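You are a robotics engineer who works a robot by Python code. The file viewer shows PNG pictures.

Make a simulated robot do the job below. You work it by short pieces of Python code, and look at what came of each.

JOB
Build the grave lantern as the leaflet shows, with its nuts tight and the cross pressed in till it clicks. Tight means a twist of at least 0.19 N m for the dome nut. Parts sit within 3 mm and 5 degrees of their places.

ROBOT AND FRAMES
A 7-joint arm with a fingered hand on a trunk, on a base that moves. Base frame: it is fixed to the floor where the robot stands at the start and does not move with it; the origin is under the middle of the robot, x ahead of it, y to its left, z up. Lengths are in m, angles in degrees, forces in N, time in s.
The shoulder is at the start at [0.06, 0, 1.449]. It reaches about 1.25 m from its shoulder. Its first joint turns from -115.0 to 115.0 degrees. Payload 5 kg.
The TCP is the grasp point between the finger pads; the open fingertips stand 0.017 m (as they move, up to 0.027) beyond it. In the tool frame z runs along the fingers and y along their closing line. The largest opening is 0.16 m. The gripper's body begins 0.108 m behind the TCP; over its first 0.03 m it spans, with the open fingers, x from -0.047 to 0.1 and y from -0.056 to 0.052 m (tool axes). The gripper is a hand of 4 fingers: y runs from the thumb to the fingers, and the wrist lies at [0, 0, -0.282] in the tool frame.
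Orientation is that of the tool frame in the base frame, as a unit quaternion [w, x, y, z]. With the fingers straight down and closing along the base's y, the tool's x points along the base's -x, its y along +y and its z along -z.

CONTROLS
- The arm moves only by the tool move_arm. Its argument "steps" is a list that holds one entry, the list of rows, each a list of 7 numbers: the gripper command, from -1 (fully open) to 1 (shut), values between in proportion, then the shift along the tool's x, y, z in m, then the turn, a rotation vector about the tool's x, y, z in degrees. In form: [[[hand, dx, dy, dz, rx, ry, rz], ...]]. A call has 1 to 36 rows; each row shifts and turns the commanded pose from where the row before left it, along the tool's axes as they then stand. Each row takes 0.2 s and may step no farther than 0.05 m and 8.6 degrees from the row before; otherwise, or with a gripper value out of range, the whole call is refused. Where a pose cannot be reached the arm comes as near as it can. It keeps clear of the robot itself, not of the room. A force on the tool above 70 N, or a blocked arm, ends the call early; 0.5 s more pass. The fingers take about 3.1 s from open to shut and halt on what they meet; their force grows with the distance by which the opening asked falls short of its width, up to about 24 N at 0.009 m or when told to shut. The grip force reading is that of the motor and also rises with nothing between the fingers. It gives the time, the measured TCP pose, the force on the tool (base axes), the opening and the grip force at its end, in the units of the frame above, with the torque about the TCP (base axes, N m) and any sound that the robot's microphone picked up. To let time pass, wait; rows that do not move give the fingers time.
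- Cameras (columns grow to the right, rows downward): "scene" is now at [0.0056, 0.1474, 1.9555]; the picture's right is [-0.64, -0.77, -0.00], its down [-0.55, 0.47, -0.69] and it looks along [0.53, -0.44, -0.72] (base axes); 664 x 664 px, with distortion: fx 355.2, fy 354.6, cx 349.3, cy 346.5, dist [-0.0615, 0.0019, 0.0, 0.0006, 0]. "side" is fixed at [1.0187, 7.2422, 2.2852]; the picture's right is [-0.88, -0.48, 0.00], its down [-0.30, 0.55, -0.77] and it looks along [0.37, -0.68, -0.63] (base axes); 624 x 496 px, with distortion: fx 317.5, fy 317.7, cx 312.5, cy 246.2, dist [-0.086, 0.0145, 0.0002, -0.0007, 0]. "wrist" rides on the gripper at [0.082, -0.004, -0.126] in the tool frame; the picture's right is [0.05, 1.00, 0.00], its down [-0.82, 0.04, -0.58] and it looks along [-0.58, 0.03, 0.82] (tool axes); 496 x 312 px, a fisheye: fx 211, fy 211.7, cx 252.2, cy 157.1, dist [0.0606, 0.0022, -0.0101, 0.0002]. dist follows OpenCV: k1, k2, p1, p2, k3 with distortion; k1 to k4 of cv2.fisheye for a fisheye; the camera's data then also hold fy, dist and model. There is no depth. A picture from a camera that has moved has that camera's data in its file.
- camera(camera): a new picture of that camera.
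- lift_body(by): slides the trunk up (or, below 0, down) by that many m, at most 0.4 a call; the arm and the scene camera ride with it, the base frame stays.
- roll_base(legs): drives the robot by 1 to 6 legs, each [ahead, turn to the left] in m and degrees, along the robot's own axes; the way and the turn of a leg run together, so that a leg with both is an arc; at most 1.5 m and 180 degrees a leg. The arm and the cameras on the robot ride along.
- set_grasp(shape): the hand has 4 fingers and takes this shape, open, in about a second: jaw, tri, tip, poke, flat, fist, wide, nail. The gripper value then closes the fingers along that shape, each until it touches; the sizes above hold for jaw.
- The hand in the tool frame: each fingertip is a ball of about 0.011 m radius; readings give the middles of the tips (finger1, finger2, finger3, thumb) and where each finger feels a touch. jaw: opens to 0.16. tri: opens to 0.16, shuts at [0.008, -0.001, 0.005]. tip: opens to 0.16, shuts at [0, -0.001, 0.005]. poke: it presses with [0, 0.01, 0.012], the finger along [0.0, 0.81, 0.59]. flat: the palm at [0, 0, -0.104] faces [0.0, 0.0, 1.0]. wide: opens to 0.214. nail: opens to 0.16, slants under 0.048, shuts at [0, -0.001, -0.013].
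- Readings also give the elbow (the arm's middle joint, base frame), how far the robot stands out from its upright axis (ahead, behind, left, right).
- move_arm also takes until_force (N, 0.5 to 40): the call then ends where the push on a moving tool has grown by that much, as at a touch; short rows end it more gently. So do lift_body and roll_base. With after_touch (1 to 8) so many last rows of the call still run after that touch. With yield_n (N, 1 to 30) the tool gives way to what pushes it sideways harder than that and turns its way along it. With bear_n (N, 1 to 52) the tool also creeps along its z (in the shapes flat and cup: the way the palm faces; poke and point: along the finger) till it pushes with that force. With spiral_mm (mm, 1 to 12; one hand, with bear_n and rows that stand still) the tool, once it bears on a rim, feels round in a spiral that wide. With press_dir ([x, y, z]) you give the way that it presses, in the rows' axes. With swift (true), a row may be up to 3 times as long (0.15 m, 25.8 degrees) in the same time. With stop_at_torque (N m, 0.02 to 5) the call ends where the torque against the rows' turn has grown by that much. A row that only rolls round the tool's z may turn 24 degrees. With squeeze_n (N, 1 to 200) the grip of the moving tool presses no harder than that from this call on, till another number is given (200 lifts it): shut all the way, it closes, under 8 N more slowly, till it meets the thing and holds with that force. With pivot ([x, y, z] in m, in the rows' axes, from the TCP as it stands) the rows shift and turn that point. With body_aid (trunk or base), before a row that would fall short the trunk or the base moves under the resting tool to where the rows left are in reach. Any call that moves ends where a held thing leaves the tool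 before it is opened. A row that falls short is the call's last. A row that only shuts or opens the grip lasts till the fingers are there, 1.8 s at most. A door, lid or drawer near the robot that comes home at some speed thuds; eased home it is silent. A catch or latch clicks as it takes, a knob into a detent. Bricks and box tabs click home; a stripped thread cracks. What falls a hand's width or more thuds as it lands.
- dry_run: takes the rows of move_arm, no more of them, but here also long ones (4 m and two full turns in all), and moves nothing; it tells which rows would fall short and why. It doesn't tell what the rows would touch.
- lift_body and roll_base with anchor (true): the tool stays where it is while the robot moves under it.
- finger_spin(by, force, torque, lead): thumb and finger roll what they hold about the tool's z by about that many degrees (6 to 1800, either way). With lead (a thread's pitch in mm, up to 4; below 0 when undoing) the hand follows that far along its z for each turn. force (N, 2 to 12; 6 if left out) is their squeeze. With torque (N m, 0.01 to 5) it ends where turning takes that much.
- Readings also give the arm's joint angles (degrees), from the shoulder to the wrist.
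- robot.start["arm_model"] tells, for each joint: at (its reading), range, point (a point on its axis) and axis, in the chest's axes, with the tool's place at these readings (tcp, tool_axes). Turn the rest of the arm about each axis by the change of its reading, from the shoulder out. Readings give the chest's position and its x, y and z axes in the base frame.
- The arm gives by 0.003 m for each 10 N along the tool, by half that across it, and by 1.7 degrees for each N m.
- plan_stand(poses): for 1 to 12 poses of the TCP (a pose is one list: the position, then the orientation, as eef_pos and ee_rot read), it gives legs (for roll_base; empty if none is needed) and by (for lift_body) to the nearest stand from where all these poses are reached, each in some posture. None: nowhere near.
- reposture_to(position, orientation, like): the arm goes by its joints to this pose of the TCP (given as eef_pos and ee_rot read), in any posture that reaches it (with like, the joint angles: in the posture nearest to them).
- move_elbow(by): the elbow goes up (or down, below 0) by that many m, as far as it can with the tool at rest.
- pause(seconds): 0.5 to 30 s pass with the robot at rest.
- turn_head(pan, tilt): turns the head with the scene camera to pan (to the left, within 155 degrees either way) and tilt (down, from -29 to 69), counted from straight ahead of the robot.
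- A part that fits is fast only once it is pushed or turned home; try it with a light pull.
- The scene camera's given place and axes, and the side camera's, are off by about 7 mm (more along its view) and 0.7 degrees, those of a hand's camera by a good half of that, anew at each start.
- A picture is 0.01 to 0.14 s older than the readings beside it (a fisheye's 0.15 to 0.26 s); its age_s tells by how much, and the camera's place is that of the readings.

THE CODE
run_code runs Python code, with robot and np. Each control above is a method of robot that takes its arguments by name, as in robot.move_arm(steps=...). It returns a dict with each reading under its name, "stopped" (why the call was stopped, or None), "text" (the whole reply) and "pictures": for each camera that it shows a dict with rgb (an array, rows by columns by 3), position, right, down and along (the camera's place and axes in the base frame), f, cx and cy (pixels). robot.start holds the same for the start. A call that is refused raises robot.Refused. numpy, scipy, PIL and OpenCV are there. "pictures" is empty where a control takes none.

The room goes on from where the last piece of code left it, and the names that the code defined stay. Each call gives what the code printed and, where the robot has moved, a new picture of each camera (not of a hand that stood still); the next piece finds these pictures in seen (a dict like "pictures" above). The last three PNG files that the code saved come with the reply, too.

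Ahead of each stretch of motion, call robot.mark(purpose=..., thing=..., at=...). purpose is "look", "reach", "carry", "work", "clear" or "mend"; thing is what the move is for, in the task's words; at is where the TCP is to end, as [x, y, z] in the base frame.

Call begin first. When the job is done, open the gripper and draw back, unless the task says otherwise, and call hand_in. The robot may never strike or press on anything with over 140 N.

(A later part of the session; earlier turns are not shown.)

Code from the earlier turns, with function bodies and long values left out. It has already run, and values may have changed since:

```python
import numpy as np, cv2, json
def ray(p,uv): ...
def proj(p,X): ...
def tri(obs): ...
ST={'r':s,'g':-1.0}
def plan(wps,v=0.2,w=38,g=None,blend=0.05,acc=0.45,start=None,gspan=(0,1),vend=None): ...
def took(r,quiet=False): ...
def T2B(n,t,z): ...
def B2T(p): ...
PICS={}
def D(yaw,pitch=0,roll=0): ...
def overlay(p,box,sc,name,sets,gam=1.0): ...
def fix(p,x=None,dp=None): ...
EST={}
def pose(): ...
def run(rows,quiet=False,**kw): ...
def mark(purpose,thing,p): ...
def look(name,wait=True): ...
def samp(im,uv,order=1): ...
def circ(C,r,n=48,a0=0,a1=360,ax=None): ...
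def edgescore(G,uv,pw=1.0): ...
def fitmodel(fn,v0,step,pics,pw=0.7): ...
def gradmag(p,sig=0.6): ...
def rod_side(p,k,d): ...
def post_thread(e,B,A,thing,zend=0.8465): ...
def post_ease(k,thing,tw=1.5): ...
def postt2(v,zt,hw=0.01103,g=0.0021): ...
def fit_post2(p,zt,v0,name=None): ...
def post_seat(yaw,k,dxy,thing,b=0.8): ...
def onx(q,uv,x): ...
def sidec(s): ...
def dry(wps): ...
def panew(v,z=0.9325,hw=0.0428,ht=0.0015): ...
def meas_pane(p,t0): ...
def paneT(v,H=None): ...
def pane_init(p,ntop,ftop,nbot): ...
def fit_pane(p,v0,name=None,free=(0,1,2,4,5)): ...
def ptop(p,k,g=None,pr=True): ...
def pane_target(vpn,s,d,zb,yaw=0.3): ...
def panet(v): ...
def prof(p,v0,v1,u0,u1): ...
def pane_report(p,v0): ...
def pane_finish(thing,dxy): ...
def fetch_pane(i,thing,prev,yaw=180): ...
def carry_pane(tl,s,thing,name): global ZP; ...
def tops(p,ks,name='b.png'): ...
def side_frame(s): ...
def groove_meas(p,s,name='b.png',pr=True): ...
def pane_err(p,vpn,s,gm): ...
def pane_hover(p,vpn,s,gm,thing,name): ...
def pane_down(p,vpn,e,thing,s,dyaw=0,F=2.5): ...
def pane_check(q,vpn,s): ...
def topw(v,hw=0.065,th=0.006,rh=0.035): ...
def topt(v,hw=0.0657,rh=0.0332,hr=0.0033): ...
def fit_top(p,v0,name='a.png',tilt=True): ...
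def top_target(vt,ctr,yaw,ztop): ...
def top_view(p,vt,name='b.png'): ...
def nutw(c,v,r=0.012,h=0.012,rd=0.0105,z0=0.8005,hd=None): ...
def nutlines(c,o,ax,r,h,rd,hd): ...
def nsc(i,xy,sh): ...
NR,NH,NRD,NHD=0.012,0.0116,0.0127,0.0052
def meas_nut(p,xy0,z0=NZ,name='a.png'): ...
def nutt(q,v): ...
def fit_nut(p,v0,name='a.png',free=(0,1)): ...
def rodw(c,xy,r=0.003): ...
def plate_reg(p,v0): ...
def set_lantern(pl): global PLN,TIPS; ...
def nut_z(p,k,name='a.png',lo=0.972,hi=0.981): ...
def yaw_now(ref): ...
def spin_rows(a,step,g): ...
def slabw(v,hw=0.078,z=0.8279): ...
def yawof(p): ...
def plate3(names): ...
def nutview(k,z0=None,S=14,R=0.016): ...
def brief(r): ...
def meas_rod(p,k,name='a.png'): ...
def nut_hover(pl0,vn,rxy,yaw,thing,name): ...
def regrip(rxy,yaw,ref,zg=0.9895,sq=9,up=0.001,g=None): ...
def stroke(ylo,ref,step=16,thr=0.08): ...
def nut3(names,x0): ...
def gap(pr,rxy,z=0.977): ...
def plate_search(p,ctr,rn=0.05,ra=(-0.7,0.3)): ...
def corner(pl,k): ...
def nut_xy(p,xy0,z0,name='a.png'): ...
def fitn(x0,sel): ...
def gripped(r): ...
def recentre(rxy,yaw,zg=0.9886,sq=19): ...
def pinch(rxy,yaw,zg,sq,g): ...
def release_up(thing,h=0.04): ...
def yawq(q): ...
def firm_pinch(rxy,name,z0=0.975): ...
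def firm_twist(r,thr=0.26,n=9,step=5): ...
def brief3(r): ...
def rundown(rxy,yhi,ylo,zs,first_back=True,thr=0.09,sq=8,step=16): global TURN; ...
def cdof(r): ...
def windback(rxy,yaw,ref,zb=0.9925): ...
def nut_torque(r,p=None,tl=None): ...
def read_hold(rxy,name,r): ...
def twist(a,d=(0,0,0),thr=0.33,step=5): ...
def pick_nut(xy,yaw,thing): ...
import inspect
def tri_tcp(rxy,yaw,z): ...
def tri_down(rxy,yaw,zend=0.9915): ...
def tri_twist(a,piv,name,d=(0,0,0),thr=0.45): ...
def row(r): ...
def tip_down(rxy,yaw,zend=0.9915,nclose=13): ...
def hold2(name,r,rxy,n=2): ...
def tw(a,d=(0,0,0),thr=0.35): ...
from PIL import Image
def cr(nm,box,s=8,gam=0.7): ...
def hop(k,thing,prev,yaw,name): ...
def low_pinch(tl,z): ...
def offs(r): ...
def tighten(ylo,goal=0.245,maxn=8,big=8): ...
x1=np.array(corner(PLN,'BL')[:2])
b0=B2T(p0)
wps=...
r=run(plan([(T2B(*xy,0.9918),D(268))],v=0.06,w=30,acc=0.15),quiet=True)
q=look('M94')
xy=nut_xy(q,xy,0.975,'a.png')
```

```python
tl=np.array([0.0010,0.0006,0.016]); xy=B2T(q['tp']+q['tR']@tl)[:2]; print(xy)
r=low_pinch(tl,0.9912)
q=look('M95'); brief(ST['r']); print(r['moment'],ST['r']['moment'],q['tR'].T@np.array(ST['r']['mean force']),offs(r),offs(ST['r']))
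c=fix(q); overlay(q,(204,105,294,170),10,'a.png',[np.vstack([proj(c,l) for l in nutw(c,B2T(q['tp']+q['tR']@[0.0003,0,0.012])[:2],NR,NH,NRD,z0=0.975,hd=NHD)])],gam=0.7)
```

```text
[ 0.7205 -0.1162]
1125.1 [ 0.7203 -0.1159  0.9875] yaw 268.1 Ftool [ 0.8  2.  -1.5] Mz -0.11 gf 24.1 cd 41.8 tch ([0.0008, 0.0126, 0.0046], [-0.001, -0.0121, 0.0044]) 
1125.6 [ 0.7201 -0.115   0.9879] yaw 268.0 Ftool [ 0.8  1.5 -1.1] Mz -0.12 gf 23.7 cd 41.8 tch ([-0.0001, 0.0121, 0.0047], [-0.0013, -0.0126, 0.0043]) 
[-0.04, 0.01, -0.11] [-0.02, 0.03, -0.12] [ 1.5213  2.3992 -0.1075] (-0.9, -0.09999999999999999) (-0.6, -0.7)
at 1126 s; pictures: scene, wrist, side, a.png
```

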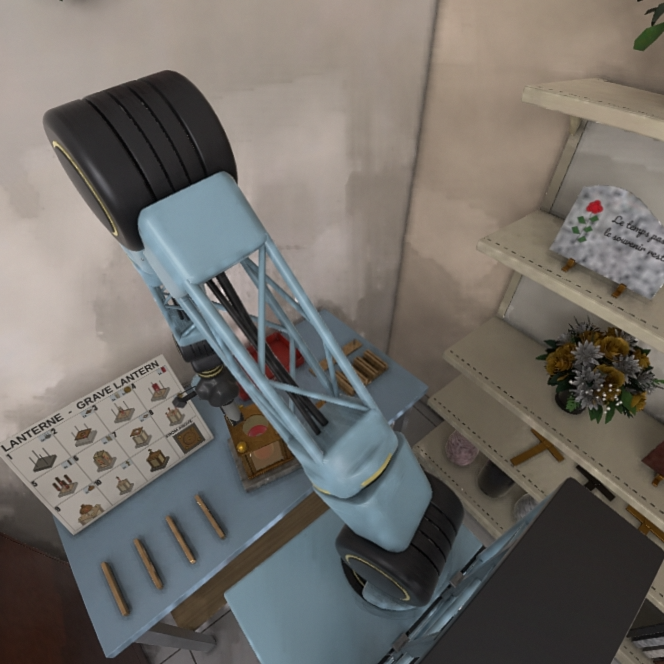

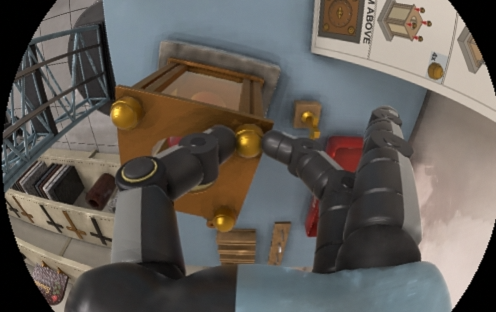

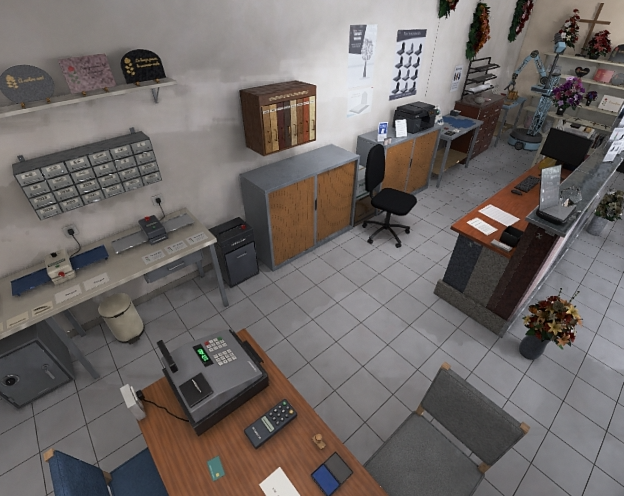

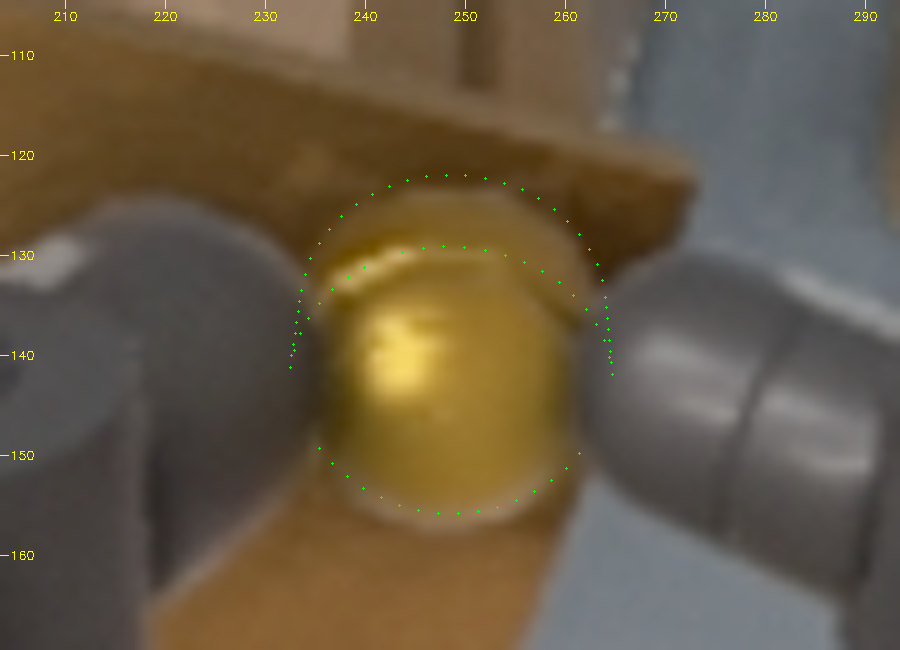

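```python
mark('work','dome nut 1',T2B(*xy,0.9872))
r=tw(9,d=(-0.0008,0.0004,0.0005),thr=0.4); print(offs(r))
if not r['stopped'] and r['moment'][2]<0.24 and abs((pose()[1].T@np.array(r['contact_force']))[0])<4.5:
    r=tighten(208,maxn=3,big=6)
q=look('M96'); brief(ST['r']); print(r['moment'],ST['r']['moment'],q['tR'].T@np.array(ST['r']['mean force']),offs(r),offs(ST['r']))
c=fix(q); overlay(q,(204,105,294,170),10,'a.png',[np.vstack([proj(c,l) for l in nutw(c,B2T(q['tp']+q['tR']@[0.0003,0,0.012])[:2],NR,NH,NRD,z0=0.975,hd=NHD)])],gam=0.7)
```

```text
1126.5 [ 0.7203 -0.1159  0.9873] yaw 259.2 Ftool [ 1.5  1.8 -3.6] Mz 0.11 gf 24.8 cd 39.1 tch ([0.0, 0.0108, 0.0051], [0.0008, -0.0119, 0.004]) 
(0.4, 0.4)
yaw 253.3 z 0.9875 T 0.2 F [ 0.4  1.  -2.2] gf 24.1 cd 39.1 off [ 1.  -0.4] 
yaw 248.9 z 0.9875 T 0.25 F [-1.6 -0.4 -3.2] gf 24.4 cd 39.7 off [1.  0.1] 
yaw 244.6 z 0.9875 T 0.26 F [ 0.2 -0.5 -3.1] gf 23.2 cd 39.7 off [1.  0.2] 
1129.6 [ 0.72   -0.1159  0.9875] yaw 244.7 Ftool [-0.5 -0.4 -2.7] Mz 0.28 gf 23.4 cd 39.7 tch ([-0.0008, 0.0107, 0.0045], [0.0009, -0.0126, 0.0039]) 
[0.06, 0.03, 0.26] [0.06, 0.03, 0.28] [-0.5013 -0.298  -3.0593] (1.0, 0.19999999999999993) (0.8500000000000001, 0.04999999999999997)
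at 1130 s; pictures: scene, wrist, side, a.png
```

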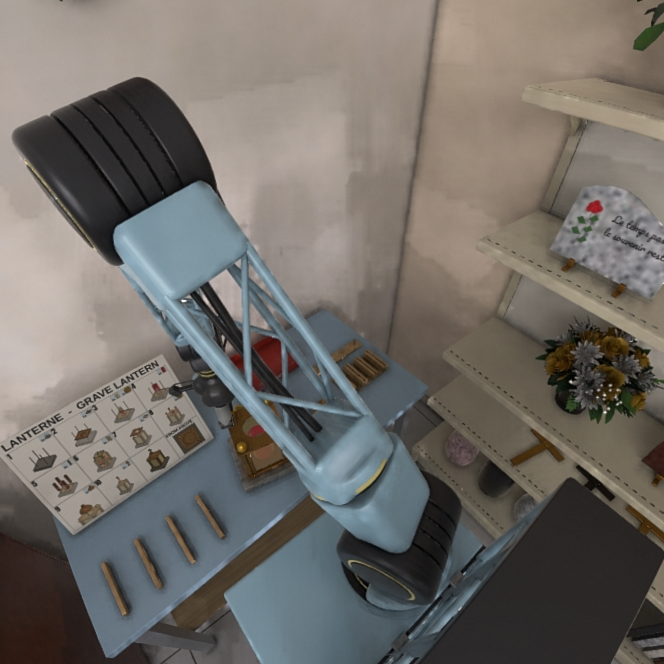

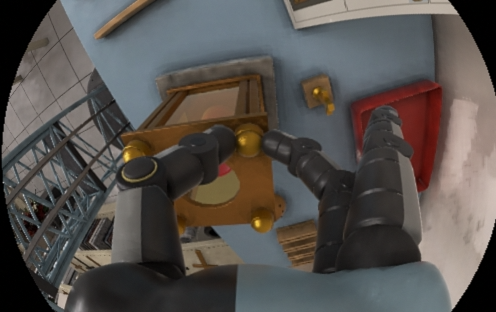

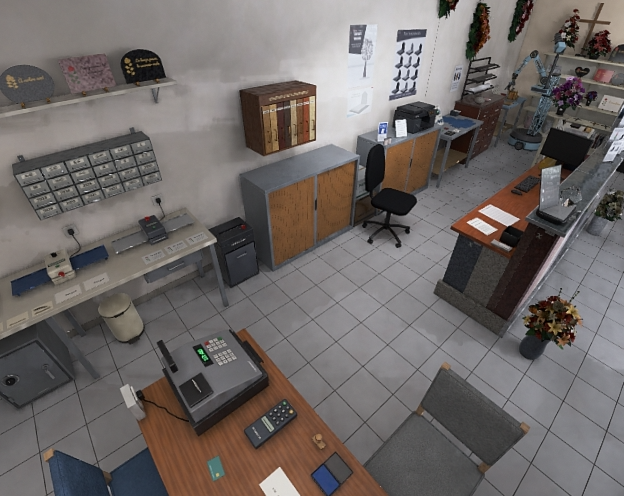

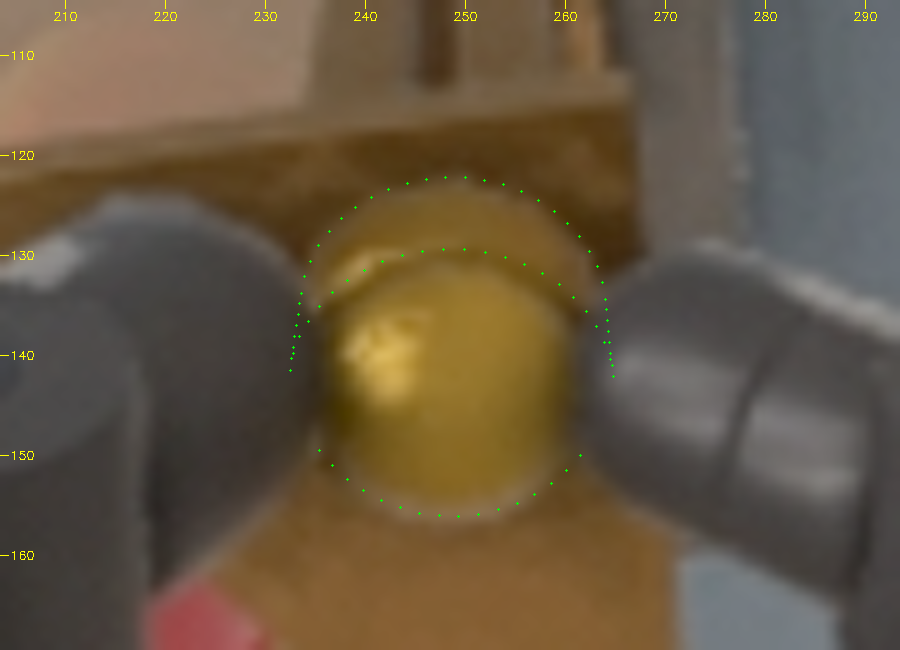

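```python
set_lantern(np.array([0.6587,-0.1524,-0.254]))
xy,tl=hop('FR','dome nut 4','dome nut 1',212,'M97')
```

```text
1131.1 [ 0.7202 -0.1158  0.9892] yaw 244.6 Ftool [-0.5 -0.4 -0.4] Mz -0.01 gf 0.1 cd 55.8 tch None 
1133.9 [ 0.5974 -0.1874  0.991 ] yaw 211.8 Ftool [-0.5  0.3 -0.3] Mz 0.0 gf 0.0 cd 56.1 tch None 
nut [ 0.5991 -0.1884] 0.766 tool [ 1.03  2.77 15.46]
[ 0.5981 -0.188 ] (array([ 0.659 , -0.1518, -0.254 ]), np.float64(0.4443961584363333))
1134.4 [ 0.5967 -0.1866  0.9905] yaw 211.7 Ftool [ 0.2  0.7 -0.8] Mz 0.0 gf 0.0 cd 56.1 tch None
at 1134 s; pictures: scene, wrist, side, a.png
```

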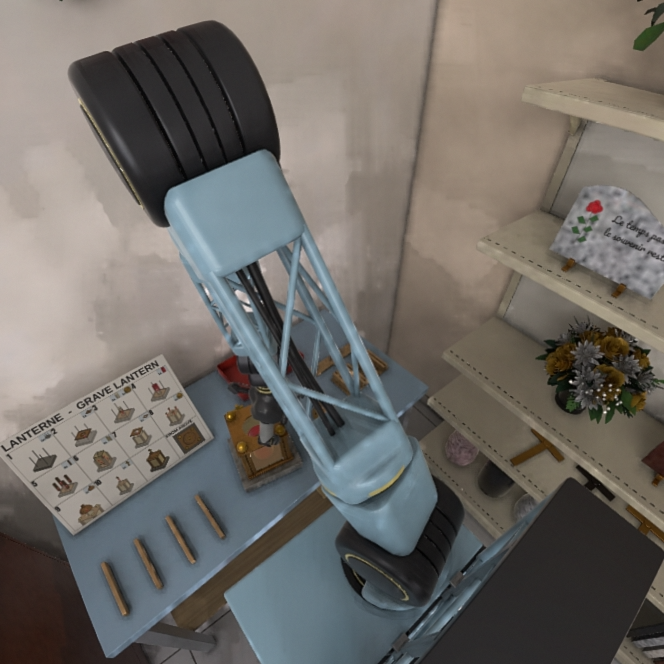

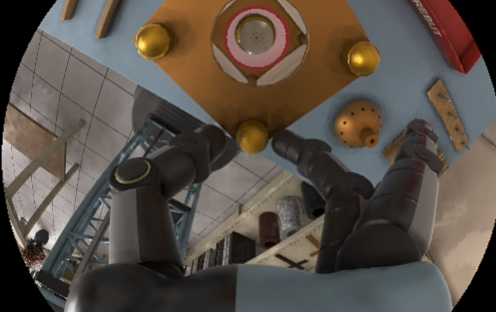

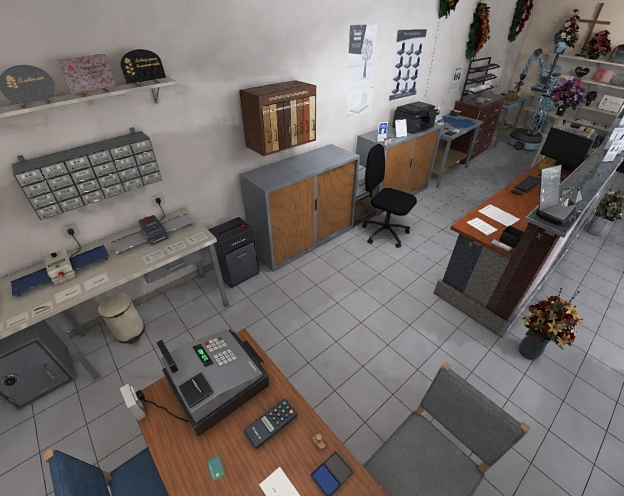

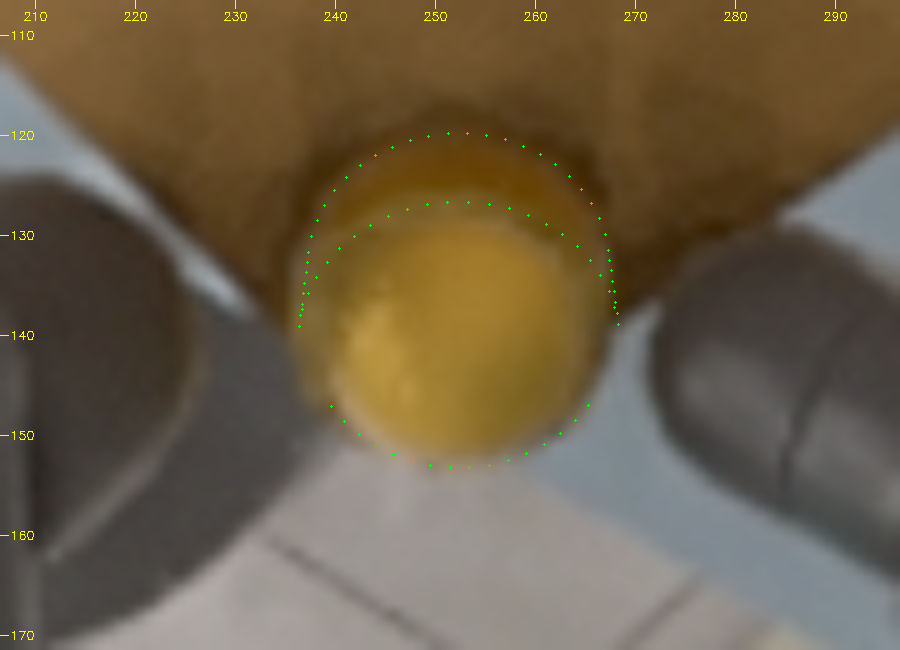

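```python
tl=np.array([0.0009,0.0024,0.0155])
r=low_pinch(tl,0.9909); print(offs(r))
T,tl,xy=hold2('M98',r,xy)
if abs(tl[0]-0.0003)<0.0012:
    mark('work','dome nut 4',T2B(*xy,0.9872))
    r=tw(7,d=(float(np.clip(tl[0]-0.0003,-.0007,.0007)),0,0.0003),thr=0.35); print(offs(r))
    if not r['stopped'] and r['moment'][2]<0.26 and abs((pose()[1].T@np.array(r['contact_force']))[0])<4.5:
        r=tighten(150,maxn=4,big=6,goal=0.24)
    T,tl,xy=hold2('M99',r,xy)
```

```text
1136.3 [ 0.6002 -0.1887  0.9889] yaw 211.7 Ftool [ 0.4  0.5 -2.9] Mz 0.04 gf 24.2 cd 37.9 tch ([-0.0012, 0.0111, 0.0049], [0.0006, -0.011, 0.0052]) 
(0.9, -0.3)
nut [ 0.5992 -0.1886] 0.722 tool [-0.57 -0.19 13.73]
1136.8 [ 0.5997 -0.1885  0.9887] yaw 211.8 Ftool [-0.9  0.6 -2.5] Mz 0.01 gf 23.7 cd 37.9 tch ([-0.0015, 0.0118, 0.0051], [0.0011, -0.0118, 0.0048]) 
   T [0.04  0.009] mean 0.025 meanF [-0.7  0.6 -3. ]
1137.7 [ 0.5992 -0.1887  0.9888] yaw 204.9 Ftool [-1.1  1.  -2.2] Mz 0.12 gf 24.4 cd 37.9 tch ([-0.0005, 0.011, 0.0058], [0.0014, -0.0116, 0.006]) 
(0.95, 0.45)
yaw 199.4 z 0.9895 T 0.38 F [-0.  -0.7 -4.8] gf 24.3 cd 38.4 off [ 0.8 -0.6] 
nut [ 0.5982 -0.1884] 0.719 tool [-0.73 -0.17 14.64]
1139.4 [ 0.5989 -0.1884  0.9896] yaw 199.4 Ftool [-0.6 -0.4 -4.2] Mz 0.33 gf 24.4 cd 38.4 tch ([-0.002, 0.0116, 0.0058], [0.0012, -0.0133, 0.006]) 
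   T [0.381 0.33 ] mean 0.355 meanF [ 0.1 -0.3 -4.8]
at 1139 s; pictures: scene, wrist, side, a.png
```

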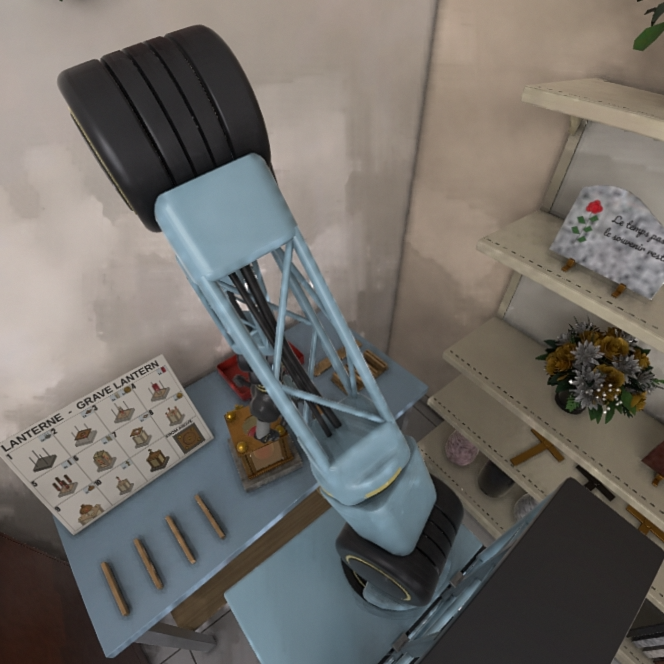

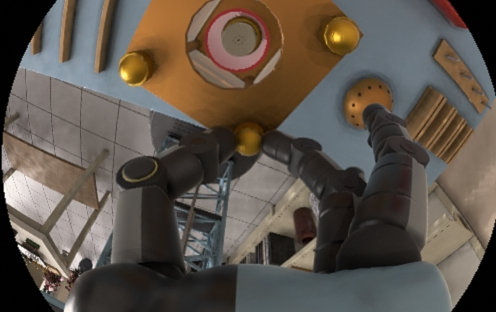

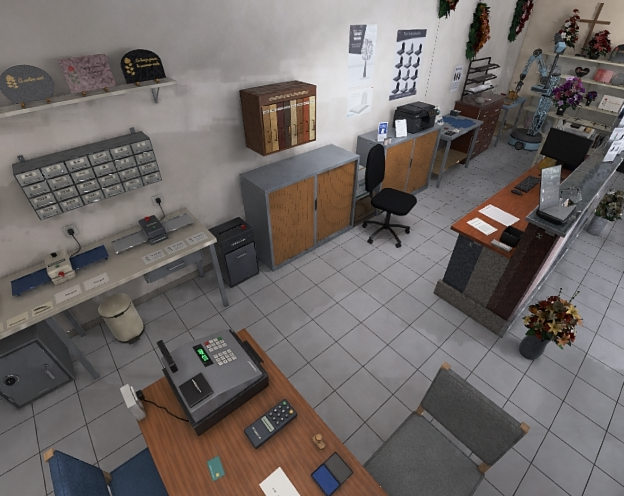

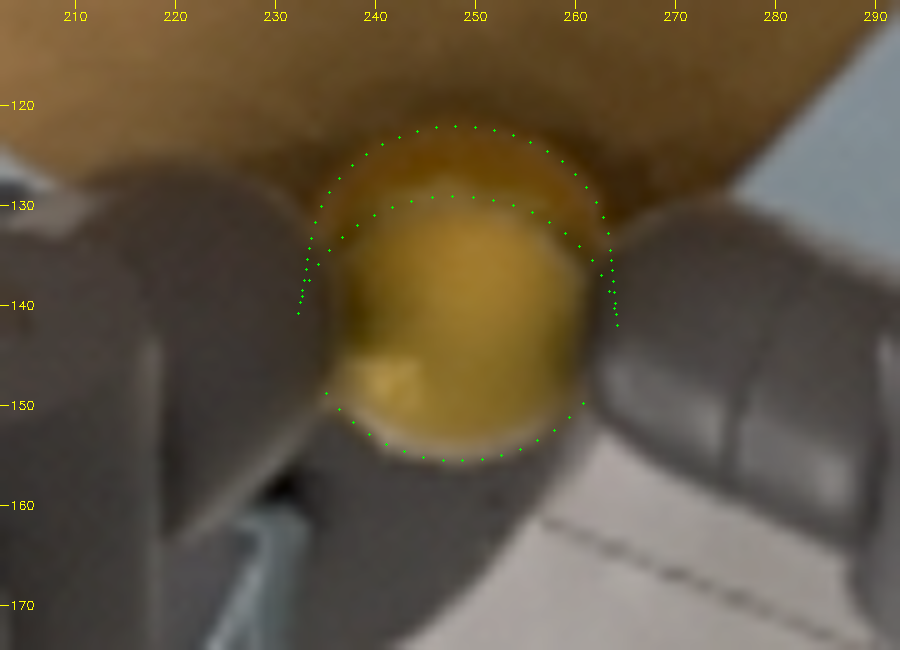

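```python
r=release_up('dome nut 4',0.03); brief(r)
def cropat(nm,P,h=45,s=5,gam=0.7,pts=None):
    p=PICS[nm]; c=fix(p); u,v=proj(c,P)[0].round().astype(int)
    im=p['rgb'].astype(float)/255; im=(np.clip(im,0,1)**gam*255).astype(np.uint8)
    I=Image.fromarray(im).crop((u-h,v-h,u+h,v+h)).resize((2*h*s,2*h*s),Image.BICUBIC)
    if pts is not None:
        from PIL import ImageDraw
        d=ImageDraw.Draw(I)
        for a,b in proj(c,pts):
            x=(a-(u-h)+0.5)*s; y=(b-(v-h)+0.5)*s; d.ellipse((x-1,y-1,x+1,y+1),fill=(0,255,0))
    return I
def sheet(ims,name,nc=3):
    w,h=ims[0].size; W=Image.new('RGB',(w*nc,h*int(np.ceil(len(ims)/nc))))
    for i,im in enumerate(ims): W.paste(im,((i%nc)*w,(i//nc)*h))
    W.save(name)
sheet([cropat(n,T2B(0.6493,-0.3814,0.83)) for n in ['M49','M55','M59','M80','M85','M97']],'a.png')
sheet([cropat(n,T2B(0.809,-0.164,0.85),30,7) for n in ['M47','M52','M80','M85','M93','M96']],'b.png')
```

```text
1140.9 [ 0.5988 -0.1887  0.9899] yaw 198.8 Ftool [ 0.3 -0.1  0.1] Mz -0.02 gf 0.0 cd 54.3 tch None 
at 1141 s; pictures: scene, wrist, side, a.png, b.png
```

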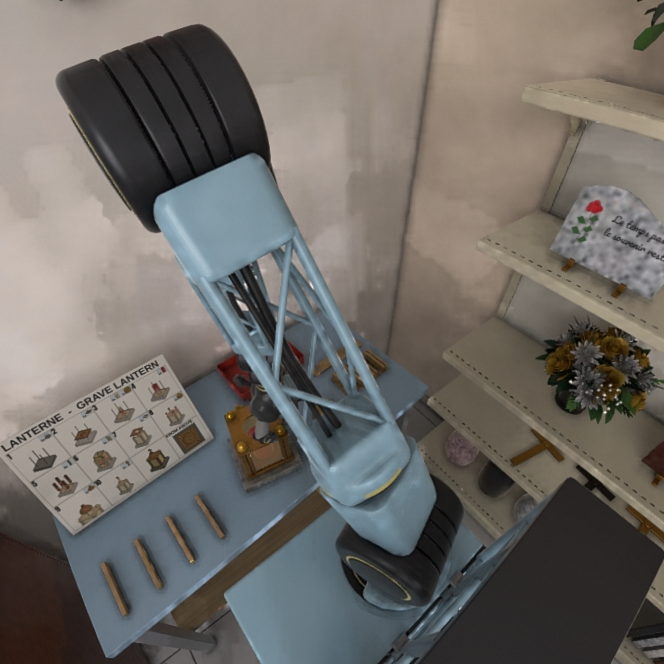

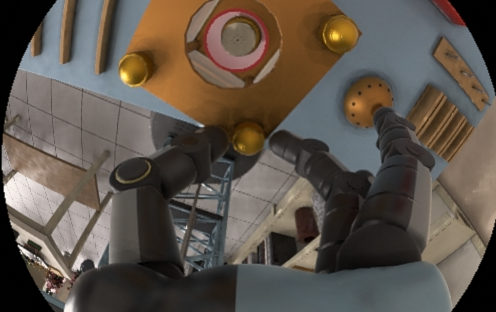

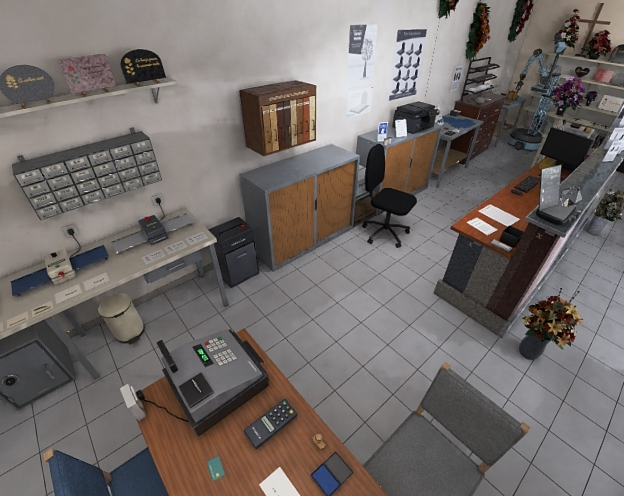

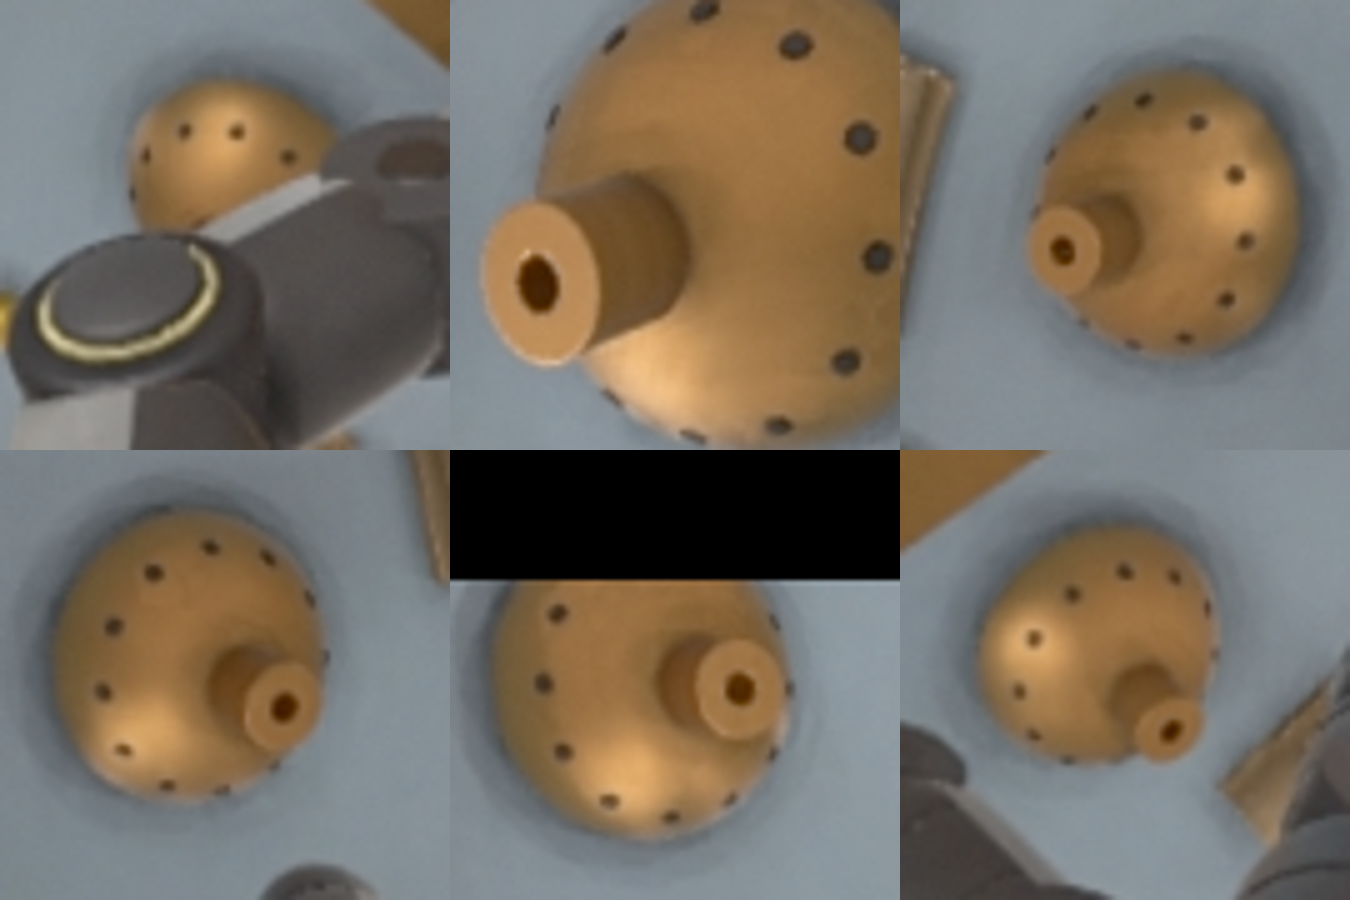

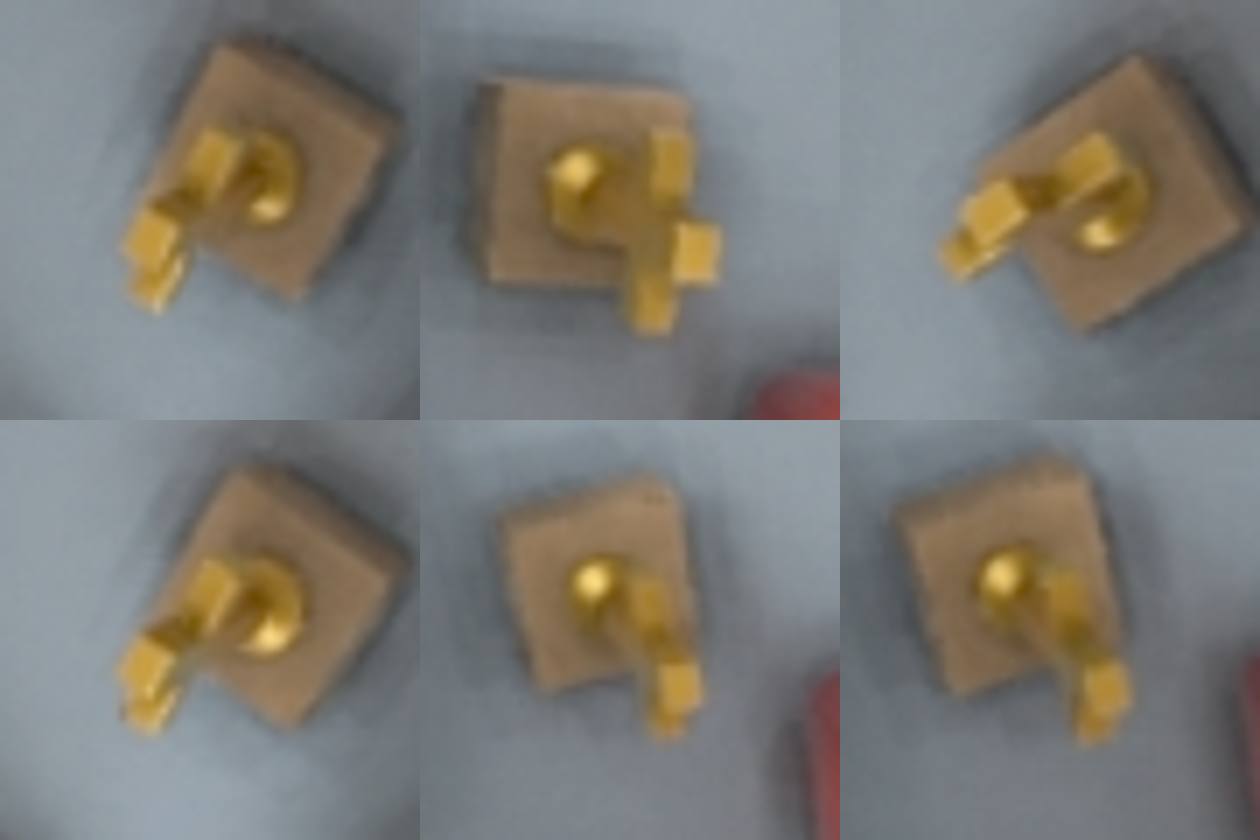

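```python
names=['M55','M59','M80','M85','M97','M79']; pcs=[fix(PICS[n]) for n in names]
def mk(v,i):
    C=T2B(v[0],v[1],v[2]); return [circ(C,v[3],40),circ(C,v[4],24)]
v,s=fitmodel(mk,[0.6493,-0.3814,0.8638,0.012,0.004],[0.001,0.001,0.001,0.0005,0.0003],pcs); print(v,s); VK=v
def nearcirc(c,C,r,half=70):
    d=c['position']-C; a=np.degrees(np.arctan2(d[1],d[0])); return circ(C,r,30,a-half,a+half)
def mk2(u,i):
    return [nearcirc(pcs[i],T2B(VK[0],VK[1],u[0]),VK[3])]
best=max(((np.mean([edgescore(gradmag(p),proj(p,mk2([z],i)[0]),0.7) for i,p in enumerate(pcs)]),z) for z in np.arange(0.835,0.855,0.001))); print(best)
def mk3(u,i): return [nearcirc(pcs[i+1],T2B(VK[0],VK[1],u[0]),u[1],100)]
Gs=[gradmag(p) for p in pcs]
res=sorted(((np.mean([edgescore(Gs[i+1],proj(pcs[i+1],mk3([z,r_],i)[0]),0.7) for i in range(5)]),z,r_) for z in np.arange(0.798,0.818,0.001) for r_ in np.arange(0.036,0.05,0.0005)),reverse=True)[:6]; print(np.round(res,4))
zb,rb=res[0][1:]
def pts(i): return np.vstack(mk(VK,i)+mk2([best[1]],i)+[circ(T2B(VK[0],VK[1],zb),rb,48)])
sheet([cropat(n,T2B(0.6493,-0.3814,0.83),45 if n!='M55' else 75,5 if n!='M55' else 3,pts=pts(i)) for i,n in enumerate(names)],'a.png')
```

```text
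[ 0.6484 -0.3804  0.8646  0.0118  0.0038] 0.4268954983415854
(np.float64(0.28667279631790854), np.float64(0.841))
[[0.2158 0.808  0.045 ]
 [0.2154 0.807  0.045 ]
 [0.2149 0.807  0.0445]
 [0.2144 0.806  0.0445]
 [0.2143 0.809  0.045 ]
 [0.2142 0.806  0.045 ]]
at 1141 s; pictures: a.png
```

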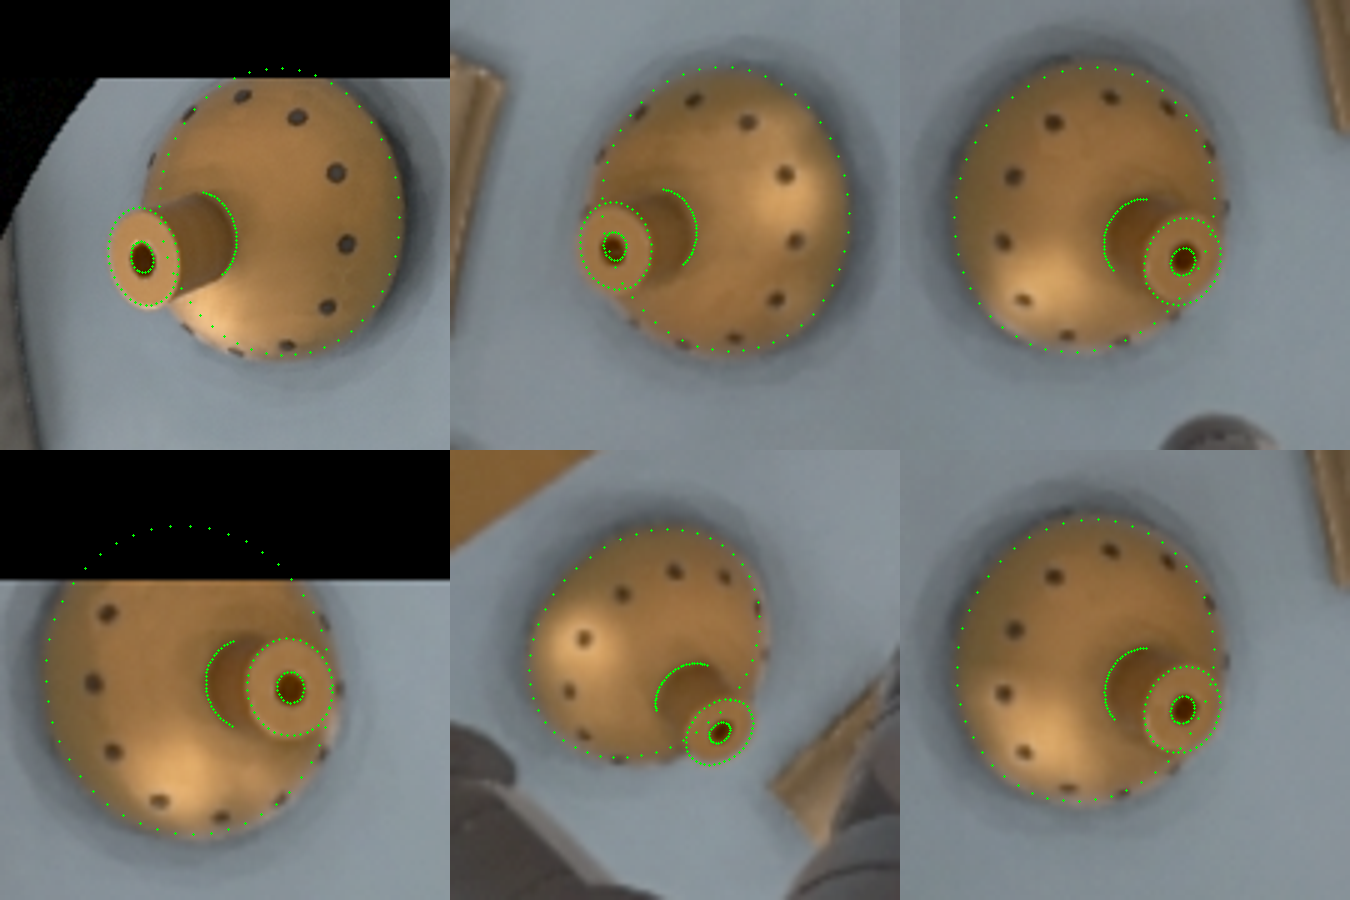

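```python
# vent phase
best=[]
for rv in np.arange(0.033,0.042,0.001):
  for zv in np.arange(0.818,0.832,0.001):
    for ph in np.arange(0,30,1.5):
        sc=[]
        for p in pcs[:4]:
            a=np.radians(ph+30*np.arange(12)); P=np.array([T2B(VK[0]+rv*np.cos(x),VK[1]+rv*np.sin(x),zv) for x in a])
            d=B2T(p['position'])[:2]-VK[:2]; vis=(np.cos(a)*d[0]+np.sin(a)*d[1])/np.linalg.norm(d)>0.1
            uv=proj(p,P[vis]); ok=(uv[:,1]>2); sc+=list(samp(p['rgb'][...,0].astype(float),uv[ok]))
        best.append((np.mean(sc),rv,zv,ph))
print(np.round(sorted(best)[:4],4))
print([k for k in PICS if not k.startswith('M')])
sheet([cr('M86',(60,35,140,115),8,1.0),cr('M86',(20,40,100,120),8,1.0),cr('M94',(305,0,385,80),8,1.0),cr('M86',(40,90,120,170),8,1.0)],'a.png',2)
```

```text
[[53.414   0.037   0.827  16.5   ]
 [53.6168  0.037   0.826  16.5   ]
 [53.6563  0.037   0.827  18.    ]
 [53.963   0.037   0.826  18.    ]]
['S1', 'W1', 'WA', 'WB', 'WC', 'WD', 'WE', 'WF', 'WG', 'WH', 'WI', 'WJ', 'WK', 'WL', 'WM', 'WN', 'WO', 'WP', 'tmp', 'WQ', 'WR', 'WS', 'WT', 'WU', 'WV', 'WW', 'WX', 'WY', 'WZ', 'Wa', 'Wb', 'Wc', 'Wd', 'We', 'Wf', 'Wg', 'Wh', 'Wi', 'Wj', 'Wk', 'Wl', 'Wm', 'Wn', 'Wn2', 'P3', 'Wo', 'Wo2', 'S3', 'P4', 'Wp', 'Wp2', 'S4', 'Q1', 'Q2', 'Q3', 'Q4', 'Q5', 'Q6', 'R1', 'Q7', 'Q8', 'R2', 'G3', 'Q9', 'L1', 'Q10', 'R3', 'G4', 'Q11', 'F1', 'Q12', 'Q13', 'R4', 'T1', 'T2', 'T3', 'T4', 'T5', 'T6', 'T7', 'N1', 'N2', 'N3', 'N4', 'N5', 'N6', 'N7', 'N8', 'N9', 'N10', 'N11', 'N12', 'N13', 'N14', 'N15', 'N16', 'N17', 'N18', 'N19', 'N20', 'N21', 'N22', 'N23', 'N24']
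at 1141 s; pictures: a.png
```

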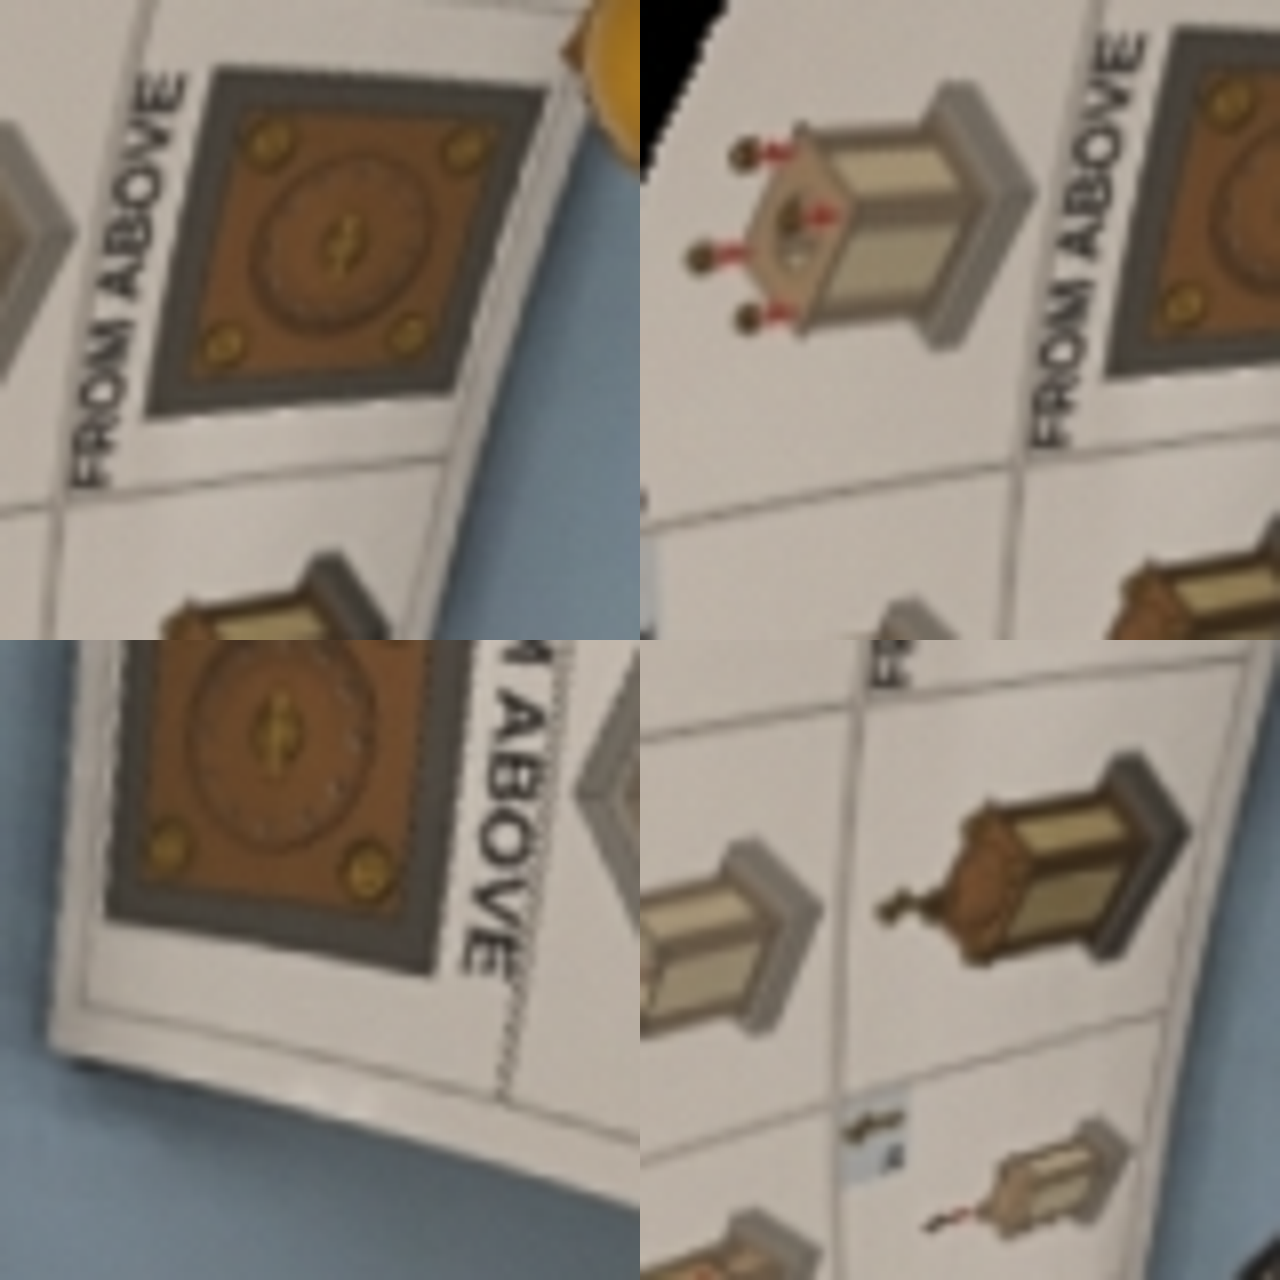

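```python
p=fix(PICS['M86'])
cuv=np.array([[60+215/8-.5,35+66/8-.5],[60+547/8-.5,35+90/8-.5],[60+453/8-.5,35+393/8-.5],[60+145/8-.5,35+418/8-.5]]) # TR, BR, BL, TL of the panel
p2=fix(PICS['M94']); cuv2=np.array([[305+435/8-.5,(977-640)/8-.5],[305+105/8-.5,(918-640)/8-.5]])
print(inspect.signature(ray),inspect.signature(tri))
def rr(p,uv): 
    d=np.array(ray(p,np.array([uv]))).reshape(-1)[-3:]; return d/np.linalg.norm(d)
def tri2(pa,ua,pb,ub):
    A=np.zeros((3,3)); b=np.zeros(3)
    for pp,uu in((pa,ua),(pb,ub)):
        d=rr(pp,uu); M=np.eye(3)-np.outer(d,d); A+=M; b+=M@pp['position']
    return np.linalg.solve(A,b)
TRc=tri2(p,cuv[0],p2,cuv2[0]); BRc=tri2(p,cuv[1],p2,cuv2[1]); print(B2T(TRc),B2T(BRc),np.linalg.norm(TRc-BRc))
ev=(TRc-BRc); eu=T2B(0,1,0); nrm=np.cross(ev,eu); nrm/=np.linalg.norm(nrm)
def onpl(p,uv): d=rr(p,uv); return p['position']+d*((TRc-p['position'])@nrm)/(d@nrm)
Cs=np.array([onpl(p,u) for u in cuv]); print([B2T(x).round(4) for x in Cs])
N=241; g_=np.linspace(-0.05,1.05,N); U,V=np.meshgrid(g_,g_)
TR,BR_,BL_,TL=Cs
W3=((1-U)*(1-V))[...,None]*TL+(U*(1-V))[...,None]*TR+(U*V)[...,None]*BR_+((1-U)*V)[...,None]*BL_
outs=[]; ref=None
for n in ['M86','M87','M88','M89','M79','M80','M81','M82','M83','M84','M85','M66','M67','M71','M91','M94','M95']:
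    c=fix(PICS[n]); uv=proj(c,W3.reshape(-1,3)).reshape(N,N,2).astype(np.float32)
    im=cv2.remap(c['rgb'].astype(np.float32),uv[...,0],uv[...,1],cv2.INTER_CUBIC)
    gch=im[...,0]-0.6*im[...,2]
    if ref is None: ref=gch; outs.append(im); continue
    try:
        Hm=np.eye(3,dtype=np.float32); cc,Hm=cv2.findTransformECC(ref,gch,Hm,cv2.MOTION_HOMOGRAPHY,(3,200,1e-6),None,5)
        if cc>0.85: outs.append(cv2.warpPerspective(im,Hm,(N,N),flags=cv2.INTER_CUBIC|cv2.WARP_INVERSE_MAP)); print(n,round(cc,3),end='; ')
    except Exception as ex: pass
A=np.mean(outs,0); Image.fromarray((np.clip(A/160,0,1)*255).astype(np.uint8)).resize((900,900),Image.BICUBIC).save('a.png')
ch=A[...,0]-A[...,2]; c0=(N-1)/2; sc_=(N-1)/1.1
for rad in np.arange(0.19,0.29,0.01):
    a=np.radians(np.arange(0,360,1.0)); x=samp(ch,np.c_[c0+rad*sc_*np.cos(a),c0-rad*sc_*np.sin(a)]); z=np.mean(-x*np.exp(12j*a)); print(round(rad,2),round(abs(z),2),round(np.degrees(np.angle(z))/12%30,1))
```

```text
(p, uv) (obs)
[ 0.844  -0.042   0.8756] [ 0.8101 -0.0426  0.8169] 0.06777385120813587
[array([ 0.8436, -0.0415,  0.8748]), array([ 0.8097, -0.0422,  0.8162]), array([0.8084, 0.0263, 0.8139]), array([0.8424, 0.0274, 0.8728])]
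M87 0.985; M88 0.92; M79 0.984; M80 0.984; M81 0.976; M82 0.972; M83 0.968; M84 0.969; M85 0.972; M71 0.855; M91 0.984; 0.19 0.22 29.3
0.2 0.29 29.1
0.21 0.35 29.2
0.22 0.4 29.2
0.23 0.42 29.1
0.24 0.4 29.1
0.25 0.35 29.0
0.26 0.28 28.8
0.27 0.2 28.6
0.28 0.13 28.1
at 1141 s; pictures: a.png
```

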